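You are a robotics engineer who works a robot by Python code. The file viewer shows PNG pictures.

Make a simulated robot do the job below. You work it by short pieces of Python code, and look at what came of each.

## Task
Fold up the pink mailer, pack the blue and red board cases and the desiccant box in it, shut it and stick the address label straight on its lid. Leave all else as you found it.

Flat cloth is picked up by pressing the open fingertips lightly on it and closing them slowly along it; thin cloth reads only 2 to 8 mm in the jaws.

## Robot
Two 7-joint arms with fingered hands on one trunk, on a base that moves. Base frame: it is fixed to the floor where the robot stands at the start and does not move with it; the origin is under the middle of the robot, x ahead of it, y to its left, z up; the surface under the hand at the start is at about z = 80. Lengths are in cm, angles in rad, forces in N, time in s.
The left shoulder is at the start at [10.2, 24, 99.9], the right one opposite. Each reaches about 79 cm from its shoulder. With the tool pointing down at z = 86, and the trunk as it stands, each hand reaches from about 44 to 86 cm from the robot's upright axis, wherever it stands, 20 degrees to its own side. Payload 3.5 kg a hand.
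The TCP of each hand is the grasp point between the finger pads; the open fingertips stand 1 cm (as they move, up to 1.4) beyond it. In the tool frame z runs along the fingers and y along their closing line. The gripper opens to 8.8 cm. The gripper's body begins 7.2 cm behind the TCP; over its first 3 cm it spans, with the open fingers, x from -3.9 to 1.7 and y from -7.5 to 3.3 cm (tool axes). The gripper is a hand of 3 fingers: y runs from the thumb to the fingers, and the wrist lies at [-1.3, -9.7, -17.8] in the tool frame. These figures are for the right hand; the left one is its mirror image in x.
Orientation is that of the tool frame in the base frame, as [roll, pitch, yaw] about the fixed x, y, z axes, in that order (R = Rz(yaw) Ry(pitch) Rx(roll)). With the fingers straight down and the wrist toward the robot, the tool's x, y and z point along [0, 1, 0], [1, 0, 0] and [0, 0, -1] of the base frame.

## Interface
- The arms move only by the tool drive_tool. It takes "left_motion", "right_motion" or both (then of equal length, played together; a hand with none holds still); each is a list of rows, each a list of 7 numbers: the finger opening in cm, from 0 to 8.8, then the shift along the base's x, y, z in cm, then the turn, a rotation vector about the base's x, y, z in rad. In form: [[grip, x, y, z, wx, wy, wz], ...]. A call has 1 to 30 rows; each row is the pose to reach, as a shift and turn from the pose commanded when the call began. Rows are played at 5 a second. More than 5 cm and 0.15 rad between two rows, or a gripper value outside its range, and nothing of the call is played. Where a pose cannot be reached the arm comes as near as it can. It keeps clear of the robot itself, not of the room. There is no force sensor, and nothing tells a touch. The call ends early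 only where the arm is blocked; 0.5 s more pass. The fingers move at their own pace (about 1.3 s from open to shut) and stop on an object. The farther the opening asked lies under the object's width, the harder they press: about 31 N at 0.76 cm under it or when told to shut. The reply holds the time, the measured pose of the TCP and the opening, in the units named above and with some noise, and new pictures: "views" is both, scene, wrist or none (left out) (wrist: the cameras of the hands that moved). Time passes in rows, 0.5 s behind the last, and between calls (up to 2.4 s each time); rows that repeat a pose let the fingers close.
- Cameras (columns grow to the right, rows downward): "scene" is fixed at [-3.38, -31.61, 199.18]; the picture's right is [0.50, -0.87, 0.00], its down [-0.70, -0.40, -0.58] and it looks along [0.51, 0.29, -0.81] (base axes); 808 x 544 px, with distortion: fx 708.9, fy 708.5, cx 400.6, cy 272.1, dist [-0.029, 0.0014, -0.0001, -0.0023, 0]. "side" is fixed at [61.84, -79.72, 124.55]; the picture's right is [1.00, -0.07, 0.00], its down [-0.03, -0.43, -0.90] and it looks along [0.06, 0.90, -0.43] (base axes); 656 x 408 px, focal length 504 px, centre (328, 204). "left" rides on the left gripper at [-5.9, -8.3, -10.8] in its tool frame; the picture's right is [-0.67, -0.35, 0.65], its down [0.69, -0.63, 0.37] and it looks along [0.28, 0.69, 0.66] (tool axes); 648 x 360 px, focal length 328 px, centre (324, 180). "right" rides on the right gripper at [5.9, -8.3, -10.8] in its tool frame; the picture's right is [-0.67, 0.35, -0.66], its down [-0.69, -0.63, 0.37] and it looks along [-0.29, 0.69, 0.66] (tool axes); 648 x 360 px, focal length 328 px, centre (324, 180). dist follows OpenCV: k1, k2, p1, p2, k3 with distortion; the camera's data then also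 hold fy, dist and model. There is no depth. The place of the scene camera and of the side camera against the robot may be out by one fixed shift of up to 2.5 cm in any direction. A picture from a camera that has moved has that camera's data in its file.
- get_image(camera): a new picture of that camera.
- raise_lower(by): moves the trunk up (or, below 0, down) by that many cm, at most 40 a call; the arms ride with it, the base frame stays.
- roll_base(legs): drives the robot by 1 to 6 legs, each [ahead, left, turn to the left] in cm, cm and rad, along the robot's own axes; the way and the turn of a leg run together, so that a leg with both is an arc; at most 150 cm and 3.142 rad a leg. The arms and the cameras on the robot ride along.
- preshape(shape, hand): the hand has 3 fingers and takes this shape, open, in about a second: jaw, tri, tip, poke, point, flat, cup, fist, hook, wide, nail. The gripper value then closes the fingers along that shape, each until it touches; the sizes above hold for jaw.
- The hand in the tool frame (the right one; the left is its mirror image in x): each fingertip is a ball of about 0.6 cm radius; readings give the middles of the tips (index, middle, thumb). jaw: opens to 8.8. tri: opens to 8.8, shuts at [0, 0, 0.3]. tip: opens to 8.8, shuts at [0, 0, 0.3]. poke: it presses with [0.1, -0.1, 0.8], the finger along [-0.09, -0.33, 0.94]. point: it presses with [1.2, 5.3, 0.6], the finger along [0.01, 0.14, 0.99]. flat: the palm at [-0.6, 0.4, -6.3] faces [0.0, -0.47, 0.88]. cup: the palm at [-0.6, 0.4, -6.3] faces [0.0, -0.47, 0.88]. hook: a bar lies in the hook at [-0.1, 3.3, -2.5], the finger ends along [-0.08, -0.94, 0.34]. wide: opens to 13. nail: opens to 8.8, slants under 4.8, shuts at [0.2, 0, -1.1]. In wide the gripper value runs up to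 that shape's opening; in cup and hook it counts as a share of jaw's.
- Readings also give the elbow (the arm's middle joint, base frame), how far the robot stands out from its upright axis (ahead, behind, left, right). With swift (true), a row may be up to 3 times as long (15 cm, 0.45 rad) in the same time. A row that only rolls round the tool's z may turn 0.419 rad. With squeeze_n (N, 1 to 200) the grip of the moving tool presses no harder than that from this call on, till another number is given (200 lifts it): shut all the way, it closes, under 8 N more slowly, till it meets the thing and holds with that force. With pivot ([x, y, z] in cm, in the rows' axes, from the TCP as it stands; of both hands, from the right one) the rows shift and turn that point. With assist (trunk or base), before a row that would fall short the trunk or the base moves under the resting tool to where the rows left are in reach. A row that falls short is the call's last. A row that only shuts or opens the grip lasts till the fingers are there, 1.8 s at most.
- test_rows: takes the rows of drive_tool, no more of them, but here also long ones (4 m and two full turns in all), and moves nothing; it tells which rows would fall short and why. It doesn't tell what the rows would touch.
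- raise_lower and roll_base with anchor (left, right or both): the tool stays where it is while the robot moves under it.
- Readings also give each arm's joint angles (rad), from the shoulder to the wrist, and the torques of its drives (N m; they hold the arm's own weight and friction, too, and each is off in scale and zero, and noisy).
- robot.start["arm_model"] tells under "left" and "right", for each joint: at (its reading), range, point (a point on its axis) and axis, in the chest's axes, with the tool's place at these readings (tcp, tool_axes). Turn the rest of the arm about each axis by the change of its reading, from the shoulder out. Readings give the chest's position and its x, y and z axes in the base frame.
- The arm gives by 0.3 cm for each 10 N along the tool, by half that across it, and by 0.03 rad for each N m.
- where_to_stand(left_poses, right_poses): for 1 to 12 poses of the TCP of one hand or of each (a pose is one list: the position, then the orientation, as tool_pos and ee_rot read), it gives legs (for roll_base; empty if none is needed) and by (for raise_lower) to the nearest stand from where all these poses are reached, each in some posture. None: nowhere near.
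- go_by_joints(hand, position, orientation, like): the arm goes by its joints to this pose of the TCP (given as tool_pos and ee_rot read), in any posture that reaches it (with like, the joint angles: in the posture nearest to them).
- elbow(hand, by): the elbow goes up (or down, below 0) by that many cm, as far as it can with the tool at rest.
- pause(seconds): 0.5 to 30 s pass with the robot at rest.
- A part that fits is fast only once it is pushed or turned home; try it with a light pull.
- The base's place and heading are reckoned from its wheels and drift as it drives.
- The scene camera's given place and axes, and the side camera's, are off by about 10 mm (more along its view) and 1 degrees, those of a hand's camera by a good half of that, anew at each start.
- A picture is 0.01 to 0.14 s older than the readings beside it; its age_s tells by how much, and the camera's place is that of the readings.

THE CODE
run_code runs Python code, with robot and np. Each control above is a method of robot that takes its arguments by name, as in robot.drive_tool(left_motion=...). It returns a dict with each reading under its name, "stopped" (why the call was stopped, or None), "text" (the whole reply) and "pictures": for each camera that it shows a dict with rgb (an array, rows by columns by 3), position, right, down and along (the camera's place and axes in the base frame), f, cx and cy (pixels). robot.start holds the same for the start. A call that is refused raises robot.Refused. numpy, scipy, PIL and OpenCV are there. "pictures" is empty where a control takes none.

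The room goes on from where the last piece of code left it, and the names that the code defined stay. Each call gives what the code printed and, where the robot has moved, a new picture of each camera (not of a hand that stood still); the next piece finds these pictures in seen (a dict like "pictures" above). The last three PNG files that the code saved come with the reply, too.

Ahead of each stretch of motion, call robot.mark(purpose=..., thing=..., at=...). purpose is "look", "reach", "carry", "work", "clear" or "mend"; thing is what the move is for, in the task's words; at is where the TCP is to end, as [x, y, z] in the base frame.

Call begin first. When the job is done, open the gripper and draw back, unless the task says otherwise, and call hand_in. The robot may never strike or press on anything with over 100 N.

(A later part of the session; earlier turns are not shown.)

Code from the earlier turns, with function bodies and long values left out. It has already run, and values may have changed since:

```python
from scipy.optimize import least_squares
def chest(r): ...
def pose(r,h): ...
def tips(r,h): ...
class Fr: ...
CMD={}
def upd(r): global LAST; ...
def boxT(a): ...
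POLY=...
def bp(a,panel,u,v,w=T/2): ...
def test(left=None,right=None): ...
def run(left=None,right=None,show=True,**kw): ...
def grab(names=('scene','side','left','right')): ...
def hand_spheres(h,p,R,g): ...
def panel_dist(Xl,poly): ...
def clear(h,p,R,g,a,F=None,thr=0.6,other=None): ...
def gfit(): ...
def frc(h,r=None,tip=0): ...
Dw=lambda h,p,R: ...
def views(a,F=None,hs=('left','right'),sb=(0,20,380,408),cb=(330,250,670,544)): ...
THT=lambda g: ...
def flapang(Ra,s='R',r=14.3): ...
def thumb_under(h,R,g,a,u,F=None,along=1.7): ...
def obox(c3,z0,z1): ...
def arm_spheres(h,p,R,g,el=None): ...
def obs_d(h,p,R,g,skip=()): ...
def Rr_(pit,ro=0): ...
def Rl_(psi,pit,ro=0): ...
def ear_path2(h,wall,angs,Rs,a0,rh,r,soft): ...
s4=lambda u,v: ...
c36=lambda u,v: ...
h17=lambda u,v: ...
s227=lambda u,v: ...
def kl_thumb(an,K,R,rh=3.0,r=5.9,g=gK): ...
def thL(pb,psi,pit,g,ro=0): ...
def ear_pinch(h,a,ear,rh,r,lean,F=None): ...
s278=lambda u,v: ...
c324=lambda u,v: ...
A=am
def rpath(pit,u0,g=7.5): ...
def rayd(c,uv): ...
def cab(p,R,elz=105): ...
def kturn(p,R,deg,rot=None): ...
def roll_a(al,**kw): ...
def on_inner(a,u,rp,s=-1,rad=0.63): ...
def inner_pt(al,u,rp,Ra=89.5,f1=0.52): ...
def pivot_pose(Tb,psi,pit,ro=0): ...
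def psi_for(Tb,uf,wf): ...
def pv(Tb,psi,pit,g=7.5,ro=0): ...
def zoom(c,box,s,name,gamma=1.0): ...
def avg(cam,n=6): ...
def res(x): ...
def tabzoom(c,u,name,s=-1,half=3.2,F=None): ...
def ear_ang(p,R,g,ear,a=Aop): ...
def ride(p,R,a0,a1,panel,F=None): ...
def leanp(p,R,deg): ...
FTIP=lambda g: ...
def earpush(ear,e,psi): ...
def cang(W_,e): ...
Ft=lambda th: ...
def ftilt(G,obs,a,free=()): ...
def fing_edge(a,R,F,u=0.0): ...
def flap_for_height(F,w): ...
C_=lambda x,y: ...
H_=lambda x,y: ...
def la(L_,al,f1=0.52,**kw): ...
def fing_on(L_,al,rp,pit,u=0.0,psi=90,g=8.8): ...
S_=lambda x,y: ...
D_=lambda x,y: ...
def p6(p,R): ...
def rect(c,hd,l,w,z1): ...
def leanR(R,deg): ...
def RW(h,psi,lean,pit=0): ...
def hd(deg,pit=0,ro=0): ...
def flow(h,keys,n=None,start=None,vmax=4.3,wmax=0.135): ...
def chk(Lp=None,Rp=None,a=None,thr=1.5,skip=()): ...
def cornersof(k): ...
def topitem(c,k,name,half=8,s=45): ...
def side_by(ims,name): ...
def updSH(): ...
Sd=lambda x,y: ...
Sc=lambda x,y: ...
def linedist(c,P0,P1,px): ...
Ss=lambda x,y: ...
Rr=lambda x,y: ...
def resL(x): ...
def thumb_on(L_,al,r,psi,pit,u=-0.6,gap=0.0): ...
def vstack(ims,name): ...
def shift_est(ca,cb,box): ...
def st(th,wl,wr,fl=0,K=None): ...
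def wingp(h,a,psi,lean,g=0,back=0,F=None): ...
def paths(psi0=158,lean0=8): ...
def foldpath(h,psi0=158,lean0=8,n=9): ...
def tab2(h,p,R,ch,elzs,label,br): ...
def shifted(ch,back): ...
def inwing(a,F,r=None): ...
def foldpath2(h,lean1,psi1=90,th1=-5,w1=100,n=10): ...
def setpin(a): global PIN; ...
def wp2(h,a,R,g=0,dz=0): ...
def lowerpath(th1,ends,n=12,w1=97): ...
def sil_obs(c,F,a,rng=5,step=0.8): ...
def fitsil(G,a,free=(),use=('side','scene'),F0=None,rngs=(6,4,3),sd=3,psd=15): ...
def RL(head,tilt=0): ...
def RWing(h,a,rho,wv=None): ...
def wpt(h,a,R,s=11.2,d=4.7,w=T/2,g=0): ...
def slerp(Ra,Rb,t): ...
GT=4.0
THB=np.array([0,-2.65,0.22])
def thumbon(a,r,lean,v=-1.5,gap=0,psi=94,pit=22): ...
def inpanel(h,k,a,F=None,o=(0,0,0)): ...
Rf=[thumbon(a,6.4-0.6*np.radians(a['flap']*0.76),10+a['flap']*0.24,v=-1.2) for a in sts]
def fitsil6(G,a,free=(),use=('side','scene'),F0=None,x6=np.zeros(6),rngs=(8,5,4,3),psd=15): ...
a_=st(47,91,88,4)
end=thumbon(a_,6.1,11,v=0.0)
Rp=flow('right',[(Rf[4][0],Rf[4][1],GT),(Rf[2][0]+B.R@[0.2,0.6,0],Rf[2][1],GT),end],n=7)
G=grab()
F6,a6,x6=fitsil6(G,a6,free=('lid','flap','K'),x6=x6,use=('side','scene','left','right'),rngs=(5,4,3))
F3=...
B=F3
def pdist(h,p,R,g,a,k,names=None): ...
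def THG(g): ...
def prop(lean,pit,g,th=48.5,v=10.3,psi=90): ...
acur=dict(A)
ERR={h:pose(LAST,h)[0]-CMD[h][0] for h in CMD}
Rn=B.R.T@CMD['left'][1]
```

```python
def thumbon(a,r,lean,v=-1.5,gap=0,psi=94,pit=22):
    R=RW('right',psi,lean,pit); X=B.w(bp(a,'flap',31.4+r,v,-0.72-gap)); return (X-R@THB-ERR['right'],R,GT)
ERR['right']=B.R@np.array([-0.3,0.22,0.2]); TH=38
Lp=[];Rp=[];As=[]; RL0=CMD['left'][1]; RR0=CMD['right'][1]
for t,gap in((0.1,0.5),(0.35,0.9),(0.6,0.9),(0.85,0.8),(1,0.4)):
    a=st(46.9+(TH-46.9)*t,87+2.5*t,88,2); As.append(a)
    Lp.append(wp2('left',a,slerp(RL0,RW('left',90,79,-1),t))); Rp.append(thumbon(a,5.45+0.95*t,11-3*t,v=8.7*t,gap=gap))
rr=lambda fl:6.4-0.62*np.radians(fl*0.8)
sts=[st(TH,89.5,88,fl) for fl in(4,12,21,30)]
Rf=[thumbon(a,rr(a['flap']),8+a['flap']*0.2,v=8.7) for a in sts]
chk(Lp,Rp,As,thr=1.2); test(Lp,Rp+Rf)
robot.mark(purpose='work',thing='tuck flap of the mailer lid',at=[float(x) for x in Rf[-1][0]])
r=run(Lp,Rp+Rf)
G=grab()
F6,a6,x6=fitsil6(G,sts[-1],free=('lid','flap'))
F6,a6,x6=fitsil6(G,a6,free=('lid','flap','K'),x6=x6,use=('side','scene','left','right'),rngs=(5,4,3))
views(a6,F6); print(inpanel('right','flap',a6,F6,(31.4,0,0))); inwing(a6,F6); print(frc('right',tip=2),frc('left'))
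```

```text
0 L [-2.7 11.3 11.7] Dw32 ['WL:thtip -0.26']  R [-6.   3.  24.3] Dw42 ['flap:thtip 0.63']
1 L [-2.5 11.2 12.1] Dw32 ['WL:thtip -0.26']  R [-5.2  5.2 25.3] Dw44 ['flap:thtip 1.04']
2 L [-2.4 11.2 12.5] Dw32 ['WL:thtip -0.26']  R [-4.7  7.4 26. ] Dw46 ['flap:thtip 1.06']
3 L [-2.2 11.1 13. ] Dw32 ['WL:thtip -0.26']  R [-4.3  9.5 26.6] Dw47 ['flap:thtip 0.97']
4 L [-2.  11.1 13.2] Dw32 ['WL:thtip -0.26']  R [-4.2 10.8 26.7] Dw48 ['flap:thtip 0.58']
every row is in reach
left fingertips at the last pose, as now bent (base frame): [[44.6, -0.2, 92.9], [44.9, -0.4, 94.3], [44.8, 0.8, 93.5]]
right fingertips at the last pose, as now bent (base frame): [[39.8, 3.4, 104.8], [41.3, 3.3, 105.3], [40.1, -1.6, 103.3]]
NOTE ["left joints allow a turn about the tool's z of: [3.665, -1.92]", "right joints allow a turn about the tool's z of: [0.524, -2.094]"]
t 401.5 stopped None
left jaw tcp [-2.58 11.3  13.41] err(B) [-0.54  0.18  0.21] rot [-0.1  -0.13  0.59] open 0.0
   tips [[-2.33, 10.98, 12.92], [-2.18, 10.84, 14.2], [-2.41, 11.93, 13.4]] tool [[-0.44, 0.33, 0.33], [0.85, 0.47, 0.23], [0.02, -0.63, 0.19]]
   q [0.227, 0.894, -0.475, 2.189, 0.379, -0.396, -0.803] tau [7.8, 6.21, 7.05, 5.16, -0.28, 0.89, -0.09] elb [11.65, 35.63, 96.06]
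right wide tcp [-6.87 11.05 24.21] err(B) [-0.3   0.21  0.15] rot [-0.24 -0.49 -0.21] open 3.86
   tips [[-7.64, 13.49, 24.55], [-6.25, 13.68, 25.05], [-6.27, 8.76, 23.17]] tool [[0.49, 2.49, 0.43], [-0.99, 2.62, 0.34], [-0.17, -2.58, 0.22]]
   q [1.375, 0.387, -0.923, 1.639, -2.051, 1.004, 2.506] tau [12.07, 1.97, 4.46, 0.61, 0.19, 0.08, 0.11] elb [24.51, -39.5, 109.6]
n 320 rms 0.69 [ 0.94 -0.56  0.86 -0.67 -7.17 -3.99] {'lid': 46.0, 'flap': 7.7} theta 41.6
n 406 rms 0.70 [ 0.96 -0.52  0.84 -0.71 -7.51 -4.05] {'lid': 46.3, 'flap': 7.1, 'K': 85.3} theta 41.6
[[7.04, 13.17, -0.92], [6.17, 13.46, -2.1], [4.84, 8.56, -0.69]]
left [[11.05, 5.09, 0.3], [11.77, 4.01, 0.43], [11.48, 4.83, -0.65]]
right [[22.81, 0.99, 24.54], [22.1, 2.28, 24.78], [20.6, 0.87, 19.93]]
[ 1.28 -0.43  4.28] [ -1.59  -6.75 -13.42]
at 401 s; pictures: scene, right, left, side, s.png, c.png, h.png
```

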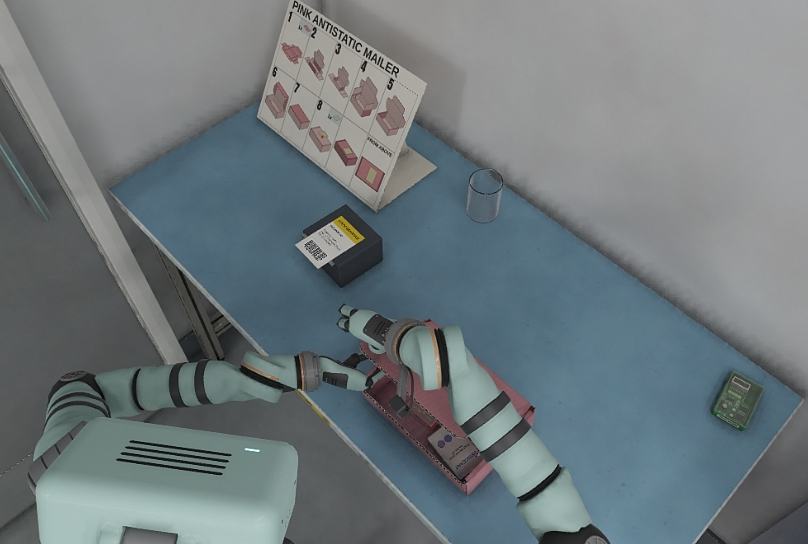

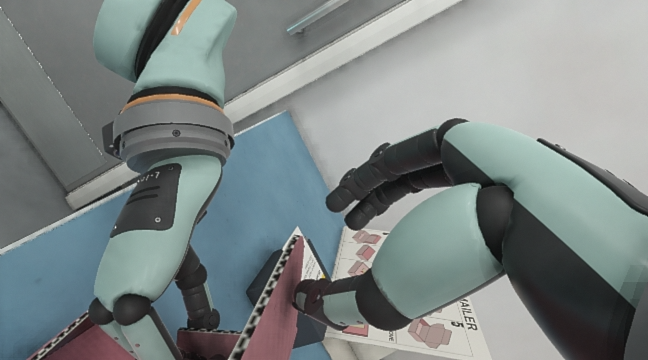

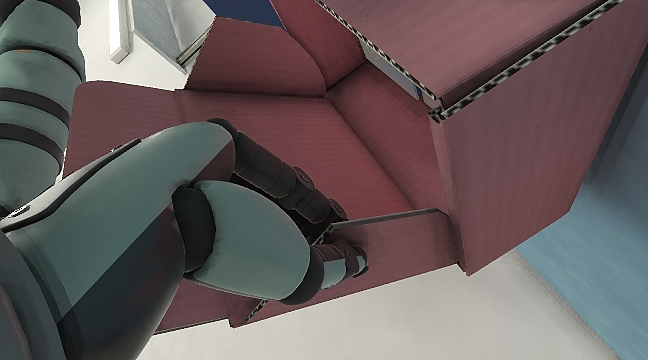

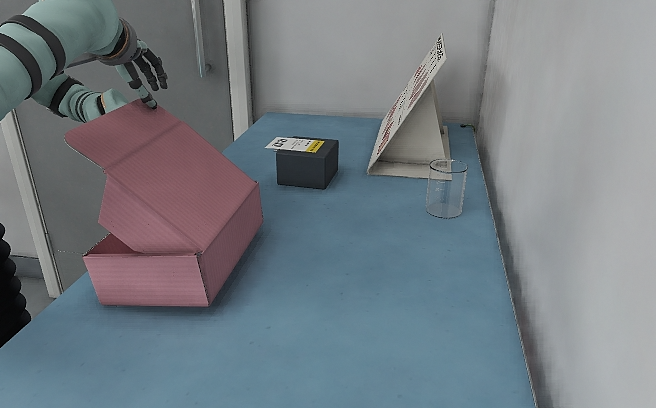

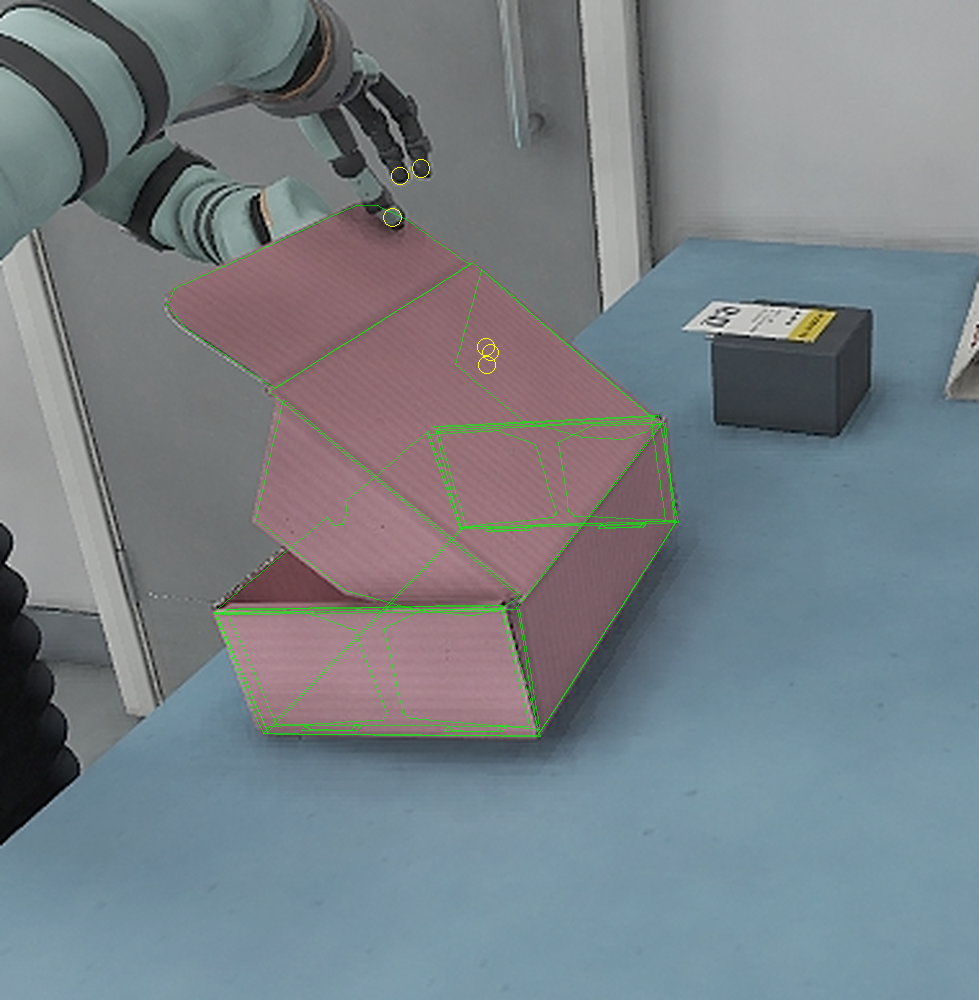

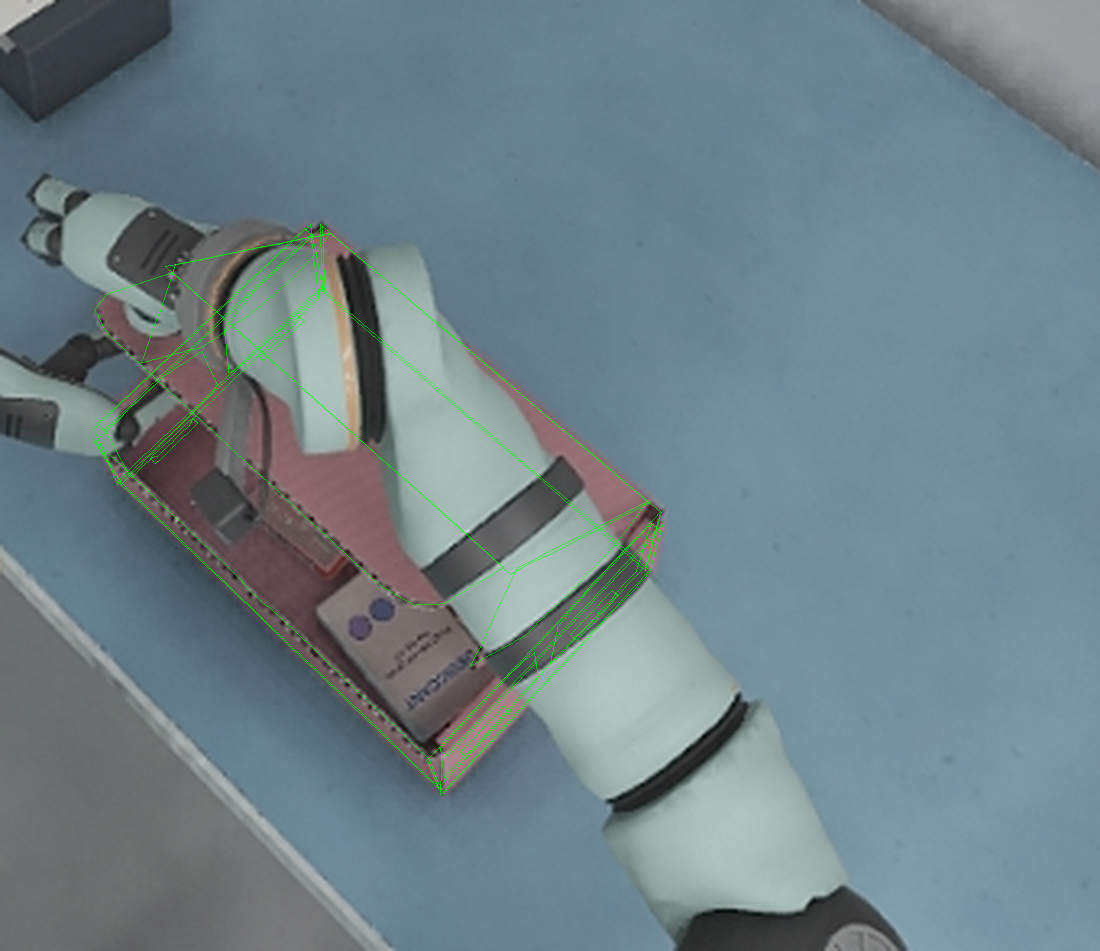

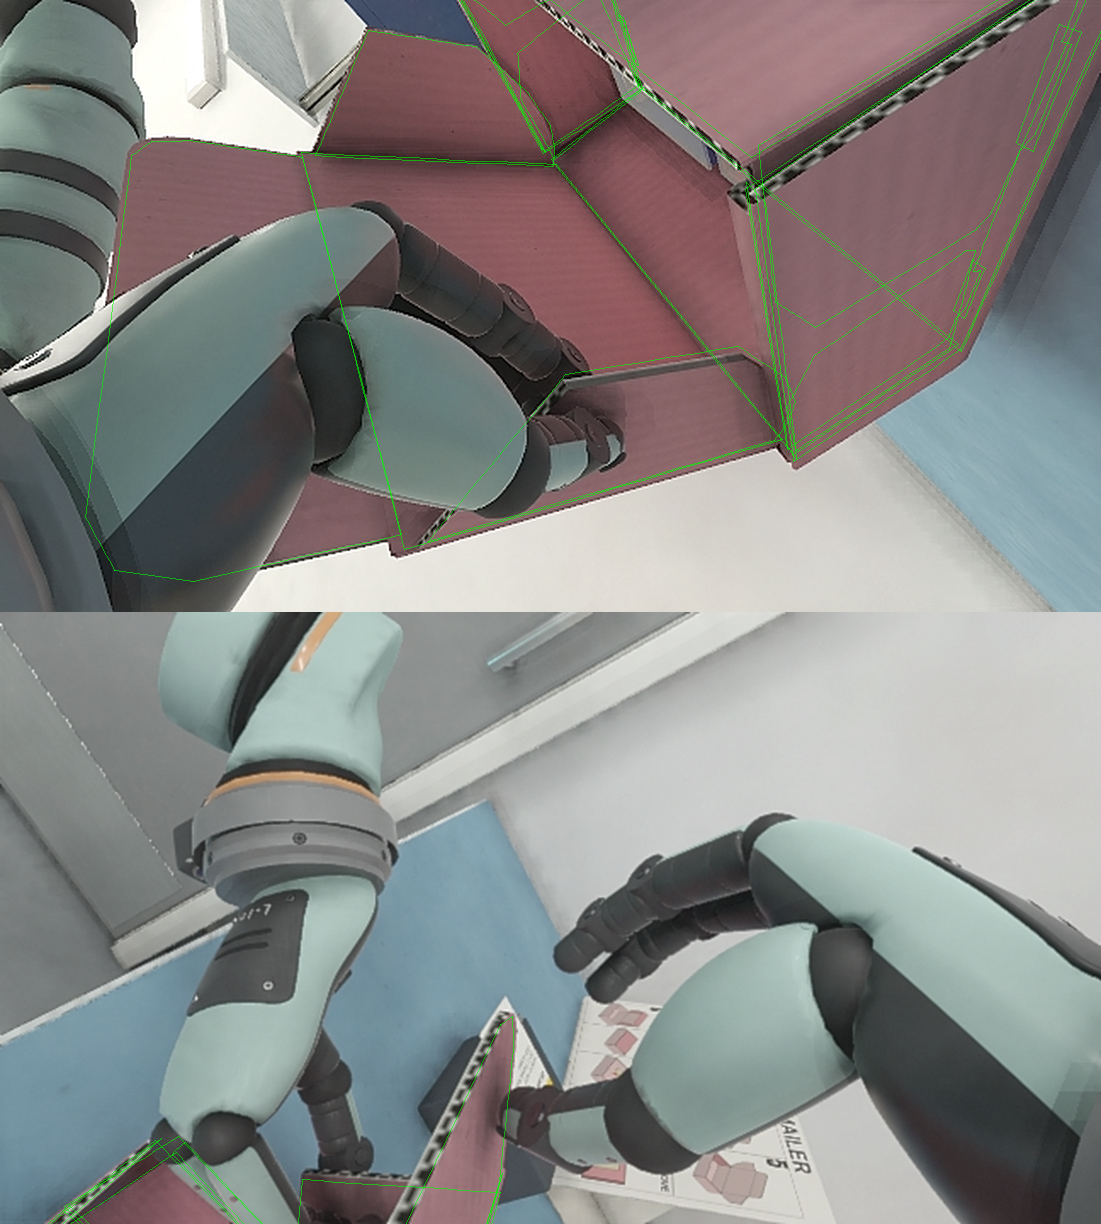

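```python
a_=st(38,89,88,2)
Rp=flow('right',[(Rf[1][0]+B.R@[0.1,0,0.1],Rf[1][1],GT),thumbon(a_,6.1,9,v=7.8,gap=0.5),thumbon(a_,6.2,9,v=4.0,gap=1.0)],n=7)
robot.mark(purpose='mend',thing='pink mailer',at=[float(x) for x in Rp[-1][0]])
r=run(None,Rp)
G=grab()
F6,a6,x6=fitsil6(G,a_,free=('lid','flap'),x6=np.array([-0.3,-0.5,0,0,0,-3]))
F3,a3=fitsil(G,a6,free=('lid','flap','K','F'),use=('side','scene','left','right'),F0=Fr(B.w([x6[0],x6[1],0]),B.yaw+np.radians(x6[5])),rngs=(4,3))
views(a3,F3); print(inpanel('right','flap',a3,F3,(31.4,0,0))); inwing(a3,F3); print(frc('right',tip=2),frc('left'))
```

```text
NOTE ["right joints allow a turn about the tool's z of: [0.349, -6.283]"]
t 403.9 stopped None
left jaw tcp [-2.5  11.41 13.39] err(B) [-0.46  0.29  0.19] rot [-0.2  -0.07  0.59] open 0.0
   tips [[-2.31, 10.97, 12.97], [-1.96, 10.71, 14.22], [-2.35, 11.85, 13.34]] tool [[-0.38, 0.44, 0.25], [0.91, 0.71, 0.35], [-0.02, -0.44, 0.17]]
   q [0.229, 0.894, -0.473, 2.19, 0.38, -0.4, -0.801] tau [5.88, 5.38, 4.88, 4.01, 0.0, 0.5, 0.0] elb [11.39, 35.62, 96.02]
right wide tcp [-3.98  6.31 27.16] err(B) [-0.31  0.17  0.2 ] rot [ 0.11 -0.18  0.  ] open 3.97
   tips [[-4.72, 8.74, 27.59], [-3.29, 8.93, 27.95], [-3.71, 3.86, 25.89]] tool [[0.49, 2.49, 0.43], [-0.99, 2.62, 0.34], [0.1, -2.76, 0.28]]
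   q [1.381, 0.489, -0.827, 1.576, -1.838, 1.114, 2.327] tau [13.1, 3.74, 6.21, 1.07, 0.18, -0.35, -0.04] elb [23.82, -42.14, 111.16]
n 368 rms 0.69 [ 0.07 -0.33 -0.11 -0.53 -0.55  0.41] {'lid': 42.4, 'flap': 1.7} theta 38.0
n 483 rms 0.73 vs B [ 0.05 -0.28  0.  ] 0.47 {'lid': 42.6, 'flap': 1.8, 'K': 86.0, 'F': 85.9} theta 38.6
[[8.05, 9.07, -2.17], [7.4, 9.24, -3.5], [6.12, 4.18, -1.81]]
left [[10.87, 5.21, 0.21], [11.63, 4.15, 0.45], [11.18, 5.01, -0.68]]
right [[23.81, 2.72, 20.37], [23.2, 4.07, 20.5], [21.88, 2.25, 15.5]]
[0.31 0.31 0.34] [-2.91 -4.86 -8.67]
at 404 s; pictures: scene, right, side, s.png, c.png, h.png
```

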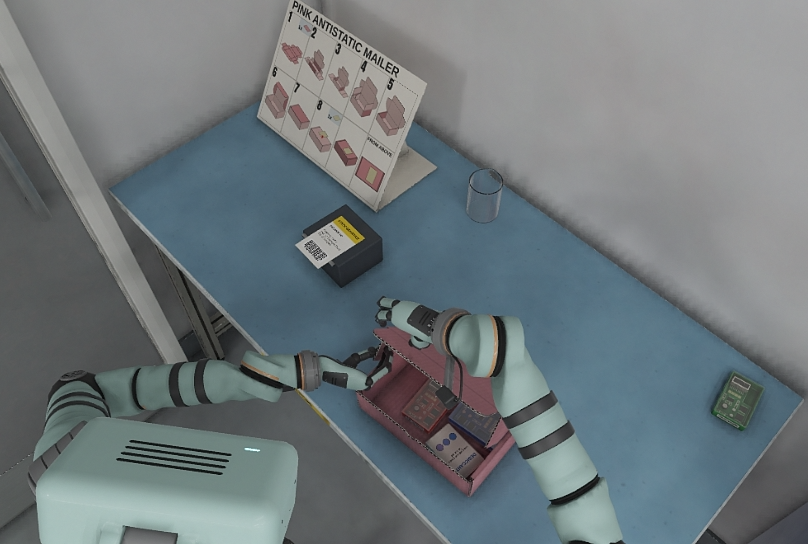

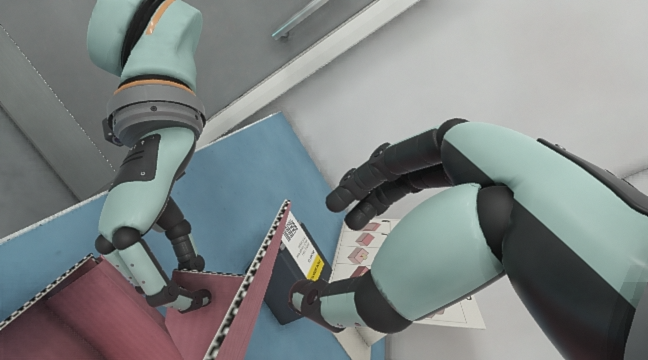

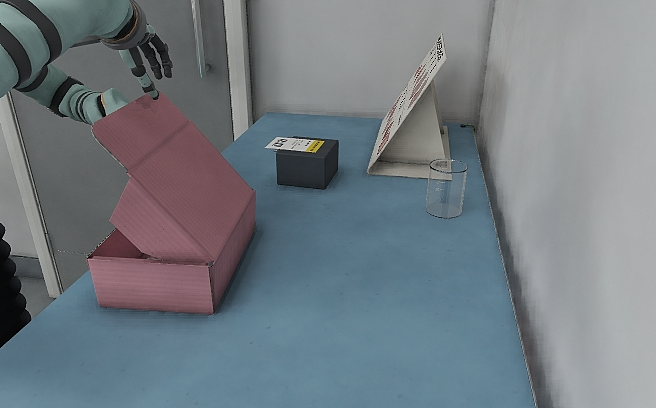

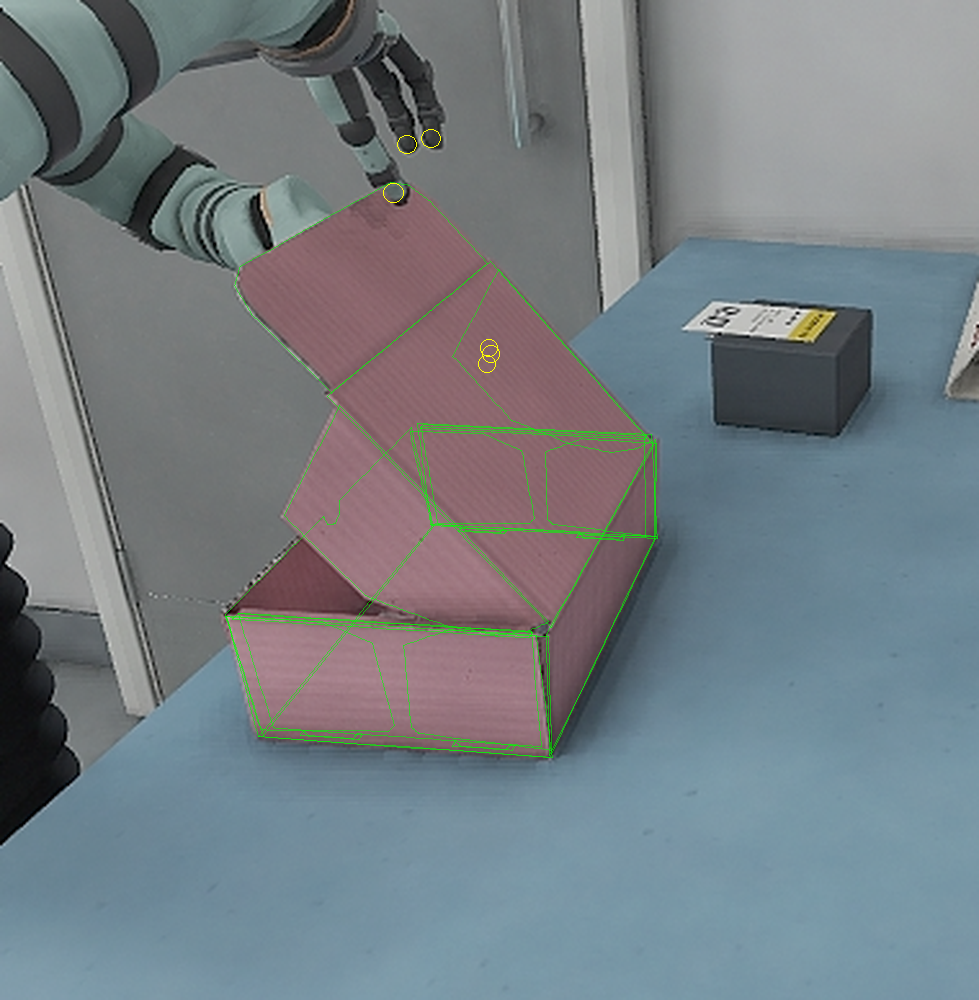

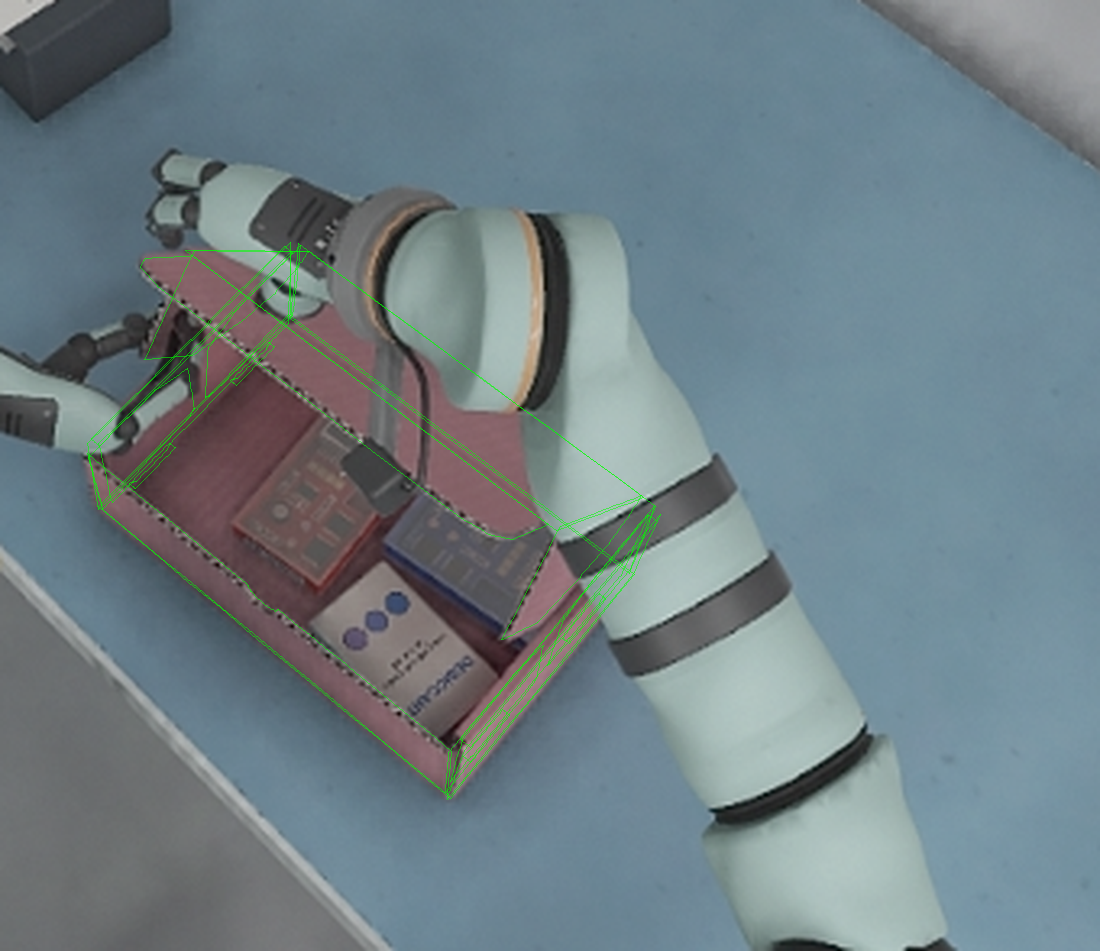

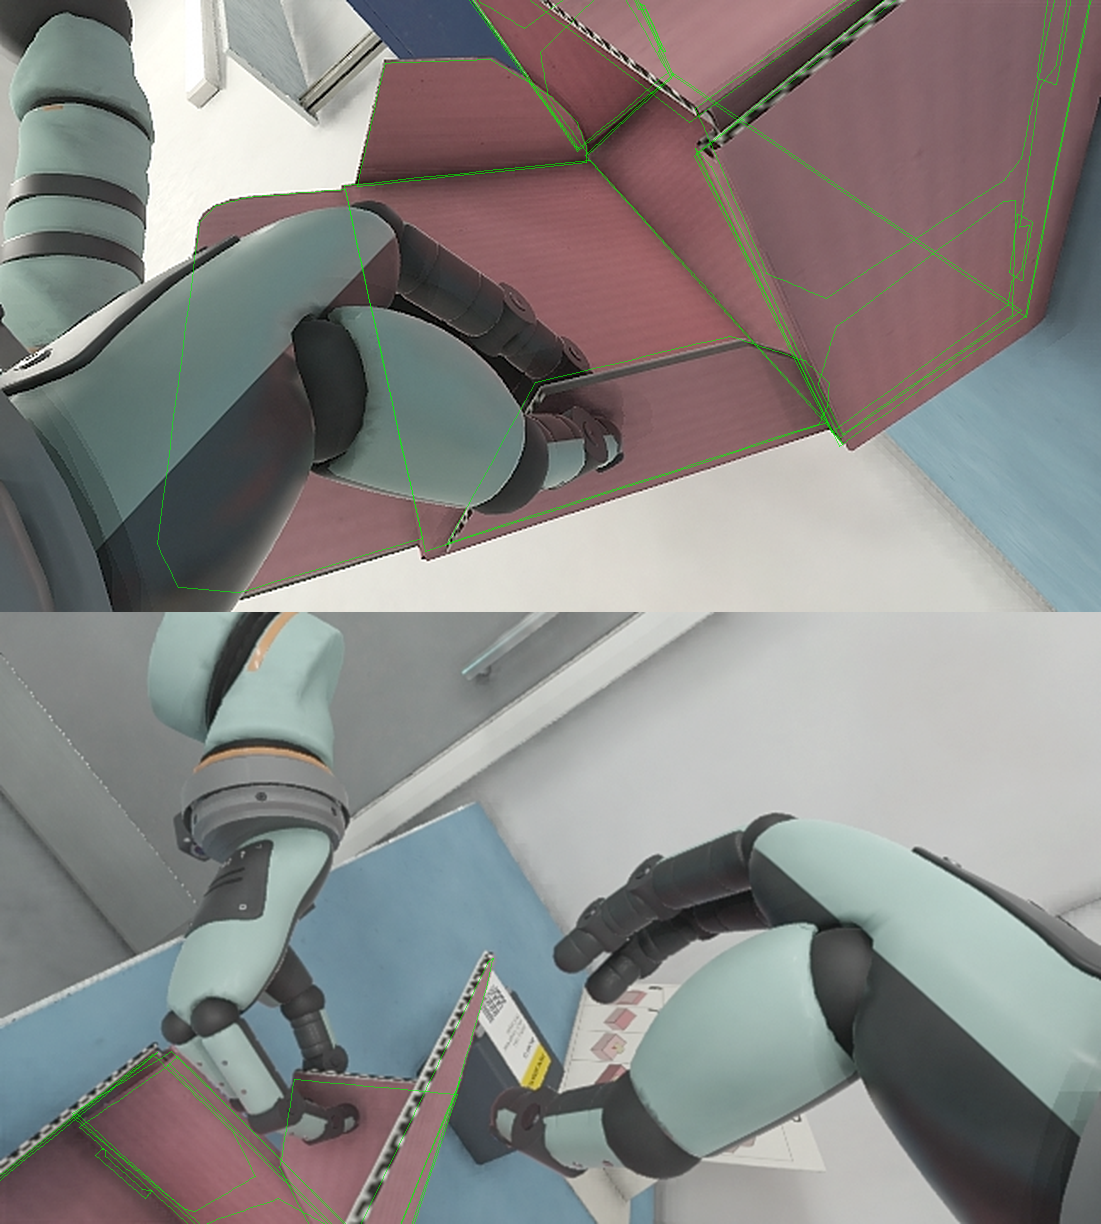

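```python
B=F3; A.update(K=86,F=86,lid=42.6,WL=87,WR=88,flap=2); acur=dict(A); setpin(acur)
ERR['right']=B.R@np.array([-0.3,0.2,0.2]); ERR['left']=B.R@np.array([-0.47,0.25,0.2])
Lp=[];Rp=[];As=[]
for t,gap in((0.3,0.6),(0.7,0.2),(1,-0.1)):
    a=st(38.6+6.2*t,87+1*t,88,2); As.append(a)
    Lp.append(wp2('left',a,CMD['left'][1])); Rp.append(thumbon(a,6.2+0.3*t,9,v=4.0-1.0*t,gap=gap))
Lp.append((*Lp[-1][:2],1.4)); Rp.append(Rp[-1])
robot.mark(purpose='mend',thing='lid of the pink mailer',at=[float(x) for x in Lp[-1][0]])
r=run(Lp,Rp)
G=grab()
F3,a3=fitsil(G,As[-1],free=('lid','flap','K','F'),use=('side','scene','left','right'),rngs=(5,4,3))
views(a3,F3); print(inpanel('right','flap',a3,F3,(31.4,0,0))); inwing(a3,F3); print(frc('right',tip=2),frc('left'))
```

```text
NOTE ["left joints allow a turn about the tool's z of: [3.491, -1.92]", "right joints allow a turn about the tool's z of: [0.349, -6.283]"]
t 406.1 stopped None
left jaw tcp [-2.98 11.46 12.24] err(B) [-0.45  0.13  0.19] rot [-0.15 -0.13  0.03] open 1.38
   tips [[-2.75, 10.24, 11.64], [-2.54, 10.13, 13.14], [-2.67, 12.87, 12.23]] tool [[-0.55, 1.23, 0.33], [0.96, 1.34, 0.25], [0.05, -1.4, 0.32]]
   q [0.204, 0.885, -0.487, 2.175, 0.351, -0.358, -0.822] tau [5.44, 5.66, 5.17, 4.16, -0.02, 0.41, 0.03] elb [10.95, 35.34, 95.85]
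right wide tcp [-7.02  5.27 25.06] err(B) [-0.23  0.1   0.28] rot [ 0.12 -0.35 -0.07] open 3.96
   tips [[-7.75, 7.7, 25.49], [-6.32, 7.89, 25.86], [-6.74, 2.82, 23.79]] tool [[0.49, 2.49, 0.43], [-0.99, 2.62, 0.34], [0.1, -2.76, 0.28]]
   q [1.299, 0.543, -0.843, 1.745, -1.901, 1.079, 2.423] tau [13.03, 3.29, 6.62, 0.63, 0.14, -0.35, -0.01] elb [22.25, -43.98, 108.88]
n 442 rms 0.68 vs B [ 0.   -0.04  0.  ] -0.03 {'lid': 48.7, 'flap': 2.0, 'K': 85.9, 'F': 86.3} theta 44.6
[[8.39, 7.73, -1.05], [7.61, 7.92, -2.3], [6.49, 2.85, -0.51]]
left [[10.76, 5.28, 1.3], [11.68, 4.08, 1.37], [11.12, 4.9, -1.34]]
right [[24.13, 1.51, 19.08], [23.39, 2.79, 19.23], [22.21, 0.87, 14.22]]
[ 0.39  0.84 -0.41] [-1.97 -6.62 -8.65]
at 406 s; pictures: scene, right, left, side, s.png, c.png, h.png
```

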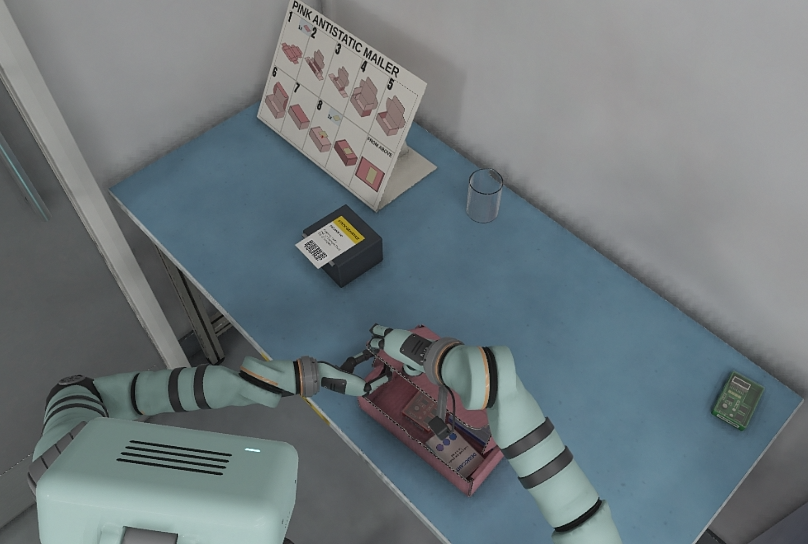

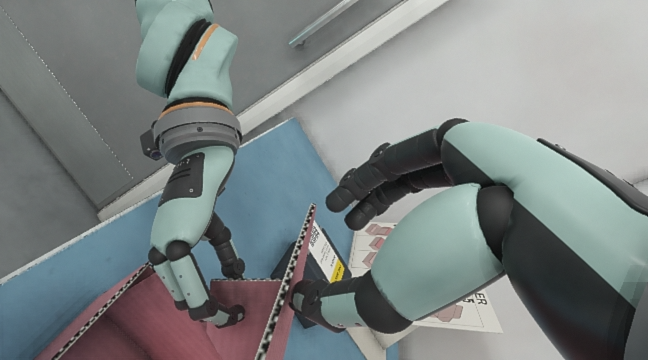

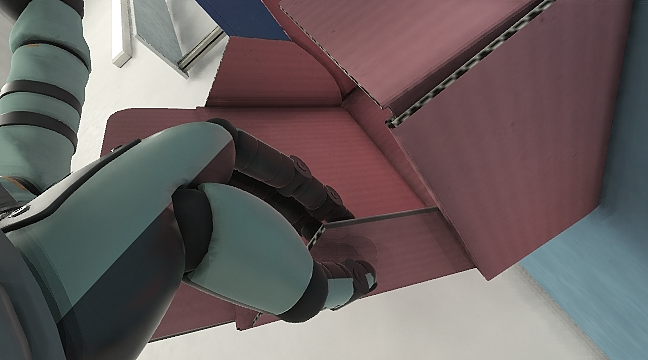

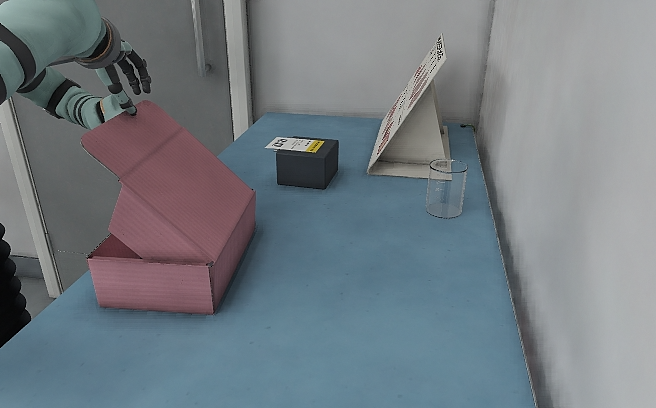

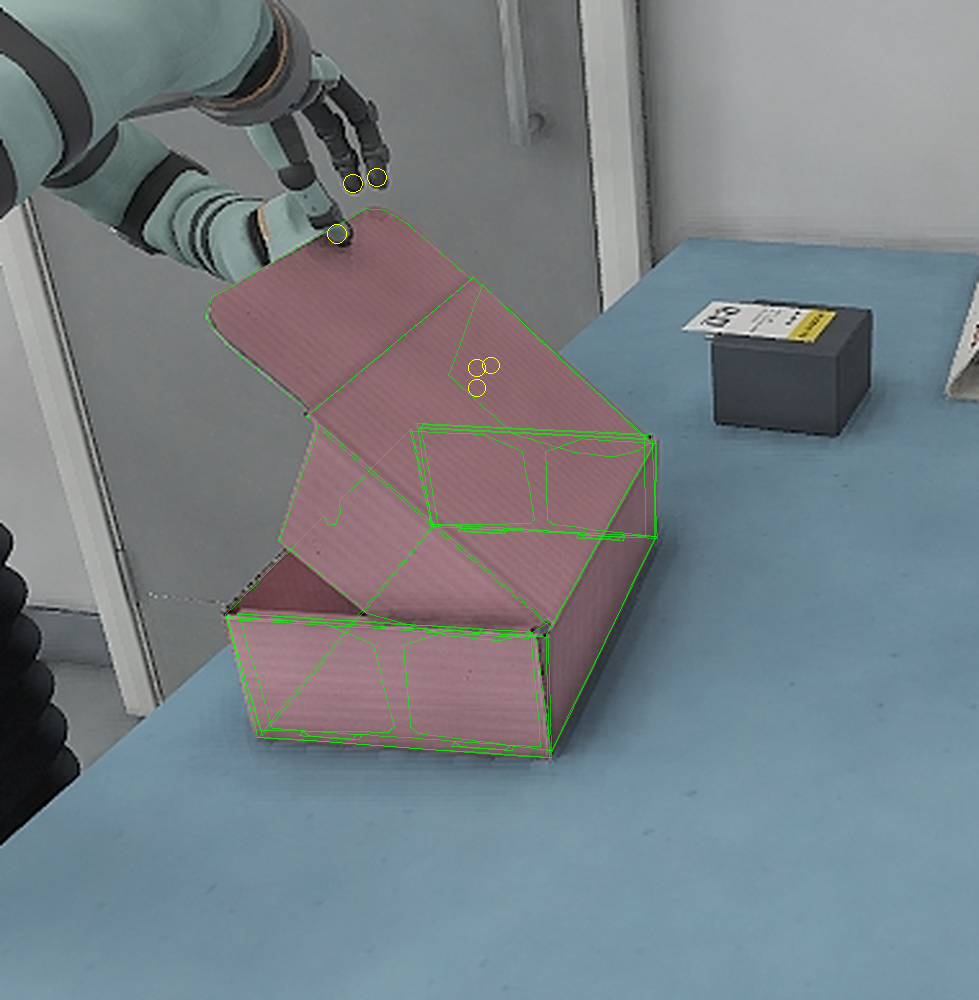

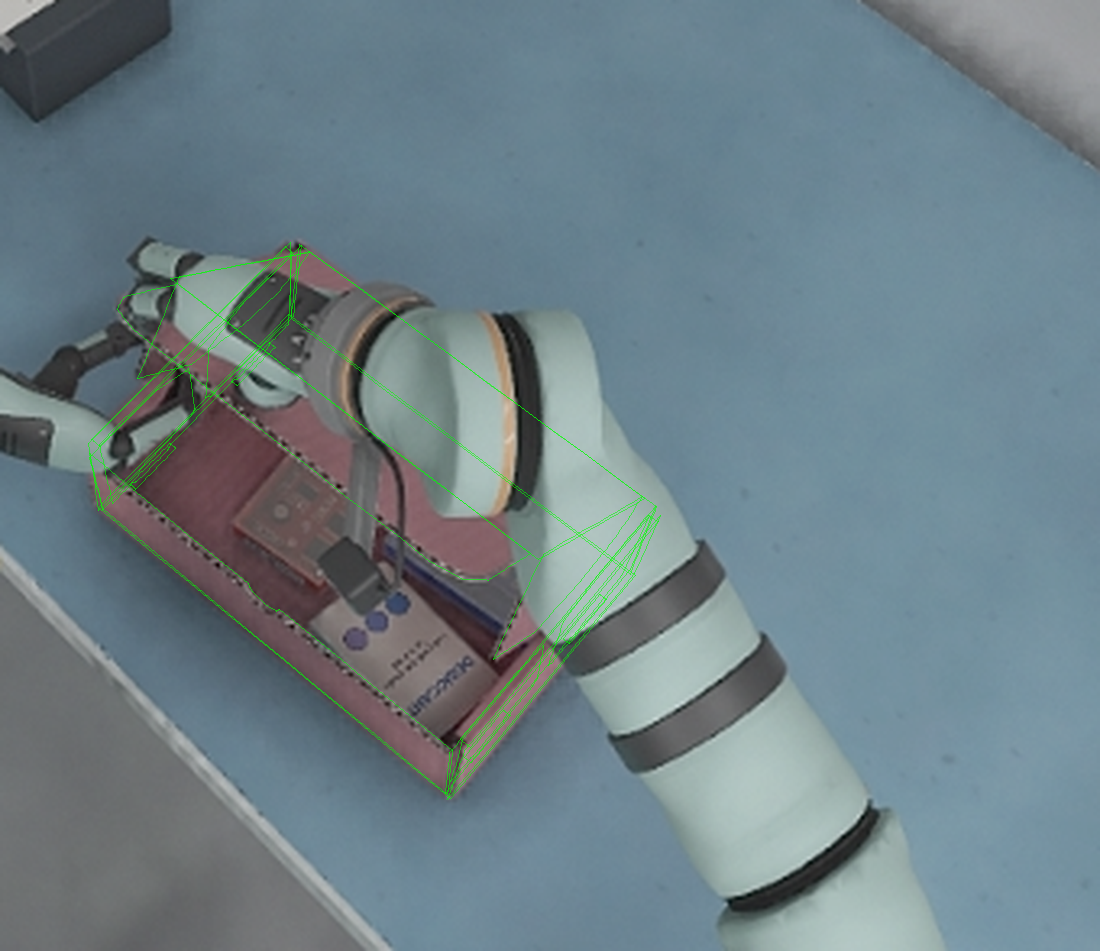

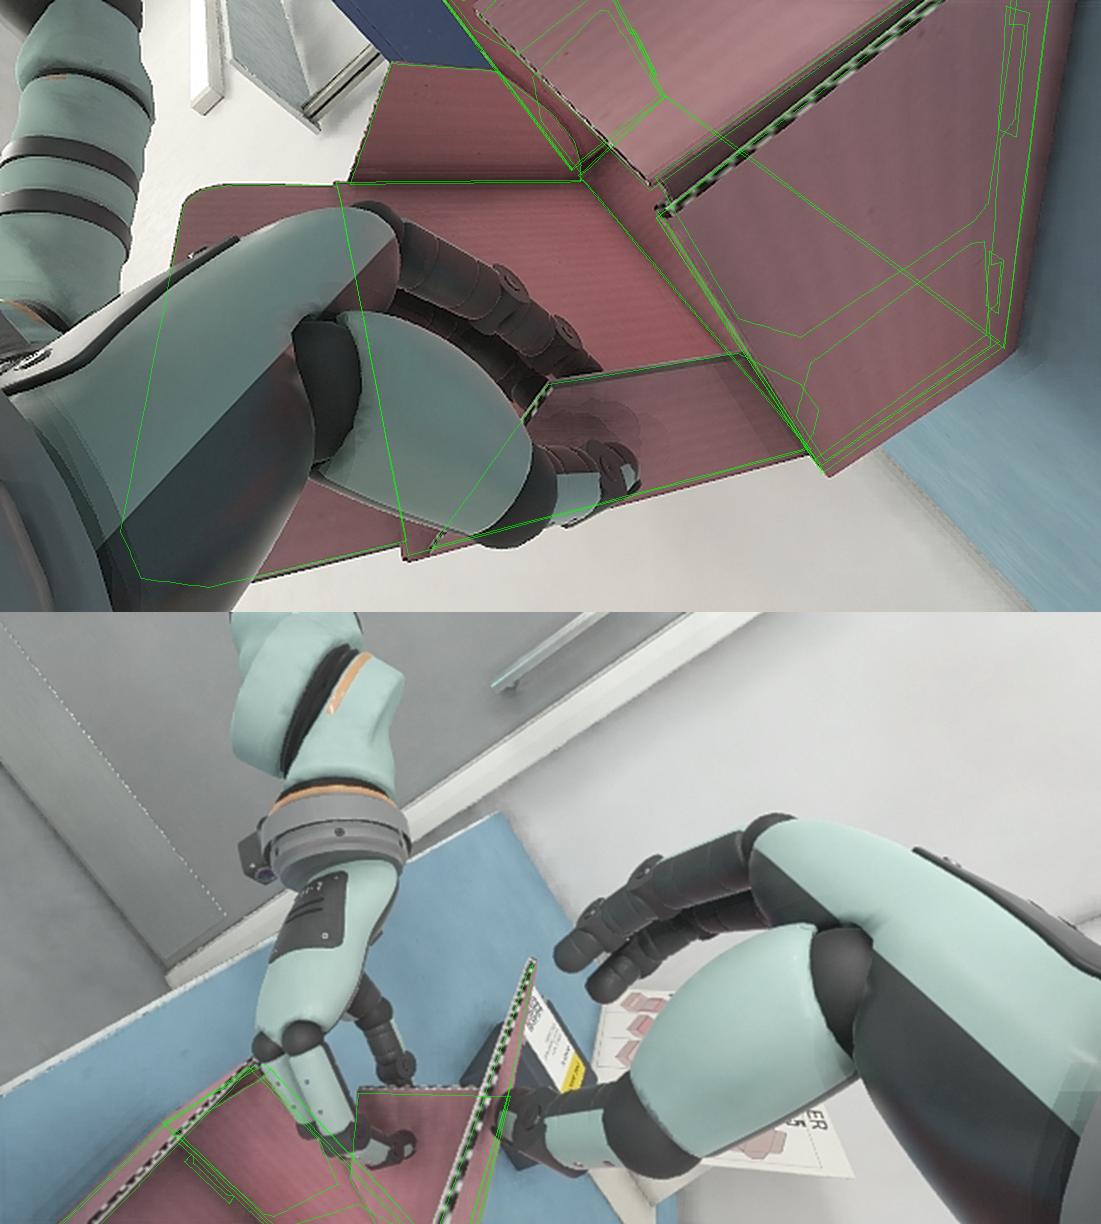

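```python
B=F3; A.update(K=86,F=86,lid=48.6,WL=88,WR=88,flap=2); acur=dict(A)
ERR['left']=B.R@np.array([-0.45,0.15,0.2])
def lowp(u,z,lean,pit,g,v=11.42):
    R=RW('left',90,lean,pit); X=B.w((u,v,z)); return (X-R@np.array([0,0,0.3]),R,g)
for lean,pit in((79,-1),(79,4),(75,2),(72,2)):
  for u in(0.4,-0.2):
    k=lowp(u,9.05,lean,pit,1.4); k2=lowp(u-0.2,8.65,lean,pit,0.1); a_=st(47.3,88,88,2)
    print(lean,pit,u,'open',[(n,round(float(pdist('left',*k,acur,'WL',n)[0]),2)) for n in('palm','mi','ix','th')],'| down',[(k_,n,round(float(pdist('left',*k2,a_,k_,n)[0]),2)) for k_,n in(('L1','palm'),('L1','th'),('F','ix'),('F','palm'),('L1','flange'),('WL','palm'))],clear('left',*k2,a_,thr=4)[:1])
    print('      ',[(fl,round(float(pdist('left',*k2,st(47.3,88,88,fl),'flap')[0]),1)) for fl in(80,90,95,100,105)])
```

```text
79 -1 0.4 open [('palm', 1.13), ('mi', 0.68), ('ix', 0.72), ('th', 0.58)] | down [('L1', 'palm', 0.68), ('L1', 'th', 0.0), ('F', 'ix', 1.49), ('F', 'palm', 0.76), ('L1', 'flange', 3.89), ('WL', 'palm', 1.17)] ['table:cam 2.95']
       [(80, 1.6), (90, 0.8), (95, 0.4), (100, 0.0), (105, 0.0)]
79 -1 -0.2 open [('palm', 1.73), ('mi', 0.69), ('ix', 0.73), ('th', 0.56)] | down [('L1', 'palm', 0.86), ('L1', 'th', 0.0), ('F', 'ix', 1.06), ('F', 'palm', 0.61), ('L1', 'flange', 4.31), ('WL', 'palm', 1.76)] ['table:cam 3.01']
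       [(80, 1.6), (90, 0.7), (95, 0.4), (100, 0.3), (105, 0.5)]
79 4 0.4 open [('palm', 1.1), ('mi', 0.68), ('ix', 0.72), ('th', 0.58)] | down [('L1', 'palm', 0.56), ('L1', 'th', -0.01), ('F', 'ix', 1.35), ('F', 'palm', 0.76), ('L1', 'flange', 4.32), ('WL', 'palm', 1.1)] ['table:cam 2.79']
       [(80, 1.9), (90, 0.9), (95, 0.5), (100, 0.3), (105, 0.3)]
79 4 -0.2 open [('palm', 1.6), ('mi', 0.69), ('ix', 0.73), ('th', 0.56)] | down [('L1', 'palm', 0.75), ('L1', 'th', -0.01), ('F', 'ix', 0.97), ('F', 'palm', 0.59), ('L1', 'flange', 4.66), ('WL', 'palm', 1.61)] ['table:cam 2.79']
       [(80, 1.8), (90, 0.9), (95, 0.6), (100, 0.6), (105, 0.6)]
75 2 0.4 open [('palm', 0.99), ('mi', 0.68), ('ix', 0.72), ('th', 0.58)] | down [('L1', 'palm', 1.15), ('L1', 'th', -0.01), ('F', 'ix', 1.79), ('F', 'palm', 1.35), ('L1', 'flange', 4.39), ('WL', 'palm', 1.09)] ['table:cam 3.73']
       [(80, 1.4), (90, 0.5), (95, -0.0), (100, -0.3), (105, -0.2)]
75 2 -0.2 open [('palm', 1.54), ('mi', 0.69), ('ix', 0.74), ('th', 0.57)] | down [('L1', 'palm', 1.28), ('L1', 'th', -0.01), ('F', 'ix', 1.45), ('F', 'palm', 1.13), ('L1', 'flange', 4.73), ('WL', 'palm', 1.59)] ['table:cam 3.77']
       [(80, 1.3), (90, 0.3), (95, 0.0), (100, -0.0), (105, 0.1)]
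72 2 0.4 open [('palm', 0.96), ('mi', 0.68), ('ix', 0.72), ('th', 0.58)] | down [('L1', 'palm', 1.57), ('L1', 'th', -0.01), ('F', 'ix', 2.12), ('F', 'palm', 1.74), ('L1', 'flange', 4.62), ('WL', 'palm', 1.06)] ['F:palm 1.74']
       [(80, 1.1), (90, 0.3), (95, -0.3), (100, -0.7), (105, -0.6)]
72 2 -0.2 open [('palm', 1.47), ('mi', 0.69), ('ix', 0.74), ('th', 0.57)] | down [('L1', 'palm', 1.66), ('L1', 'th', -0.01), ('F', 'ix', 1.8), ('F', 'palm', 1.53), ('L1', 'flange', 4.94), ('WL', 'palm', 1.55)] ['F:palm 1.53']
       [(80, 1.0), (90, 0.0), (95, -0.3), (100, -0.3), (105, -0.2)]
at 406 s; pictures: none, as the robot has not moved
```

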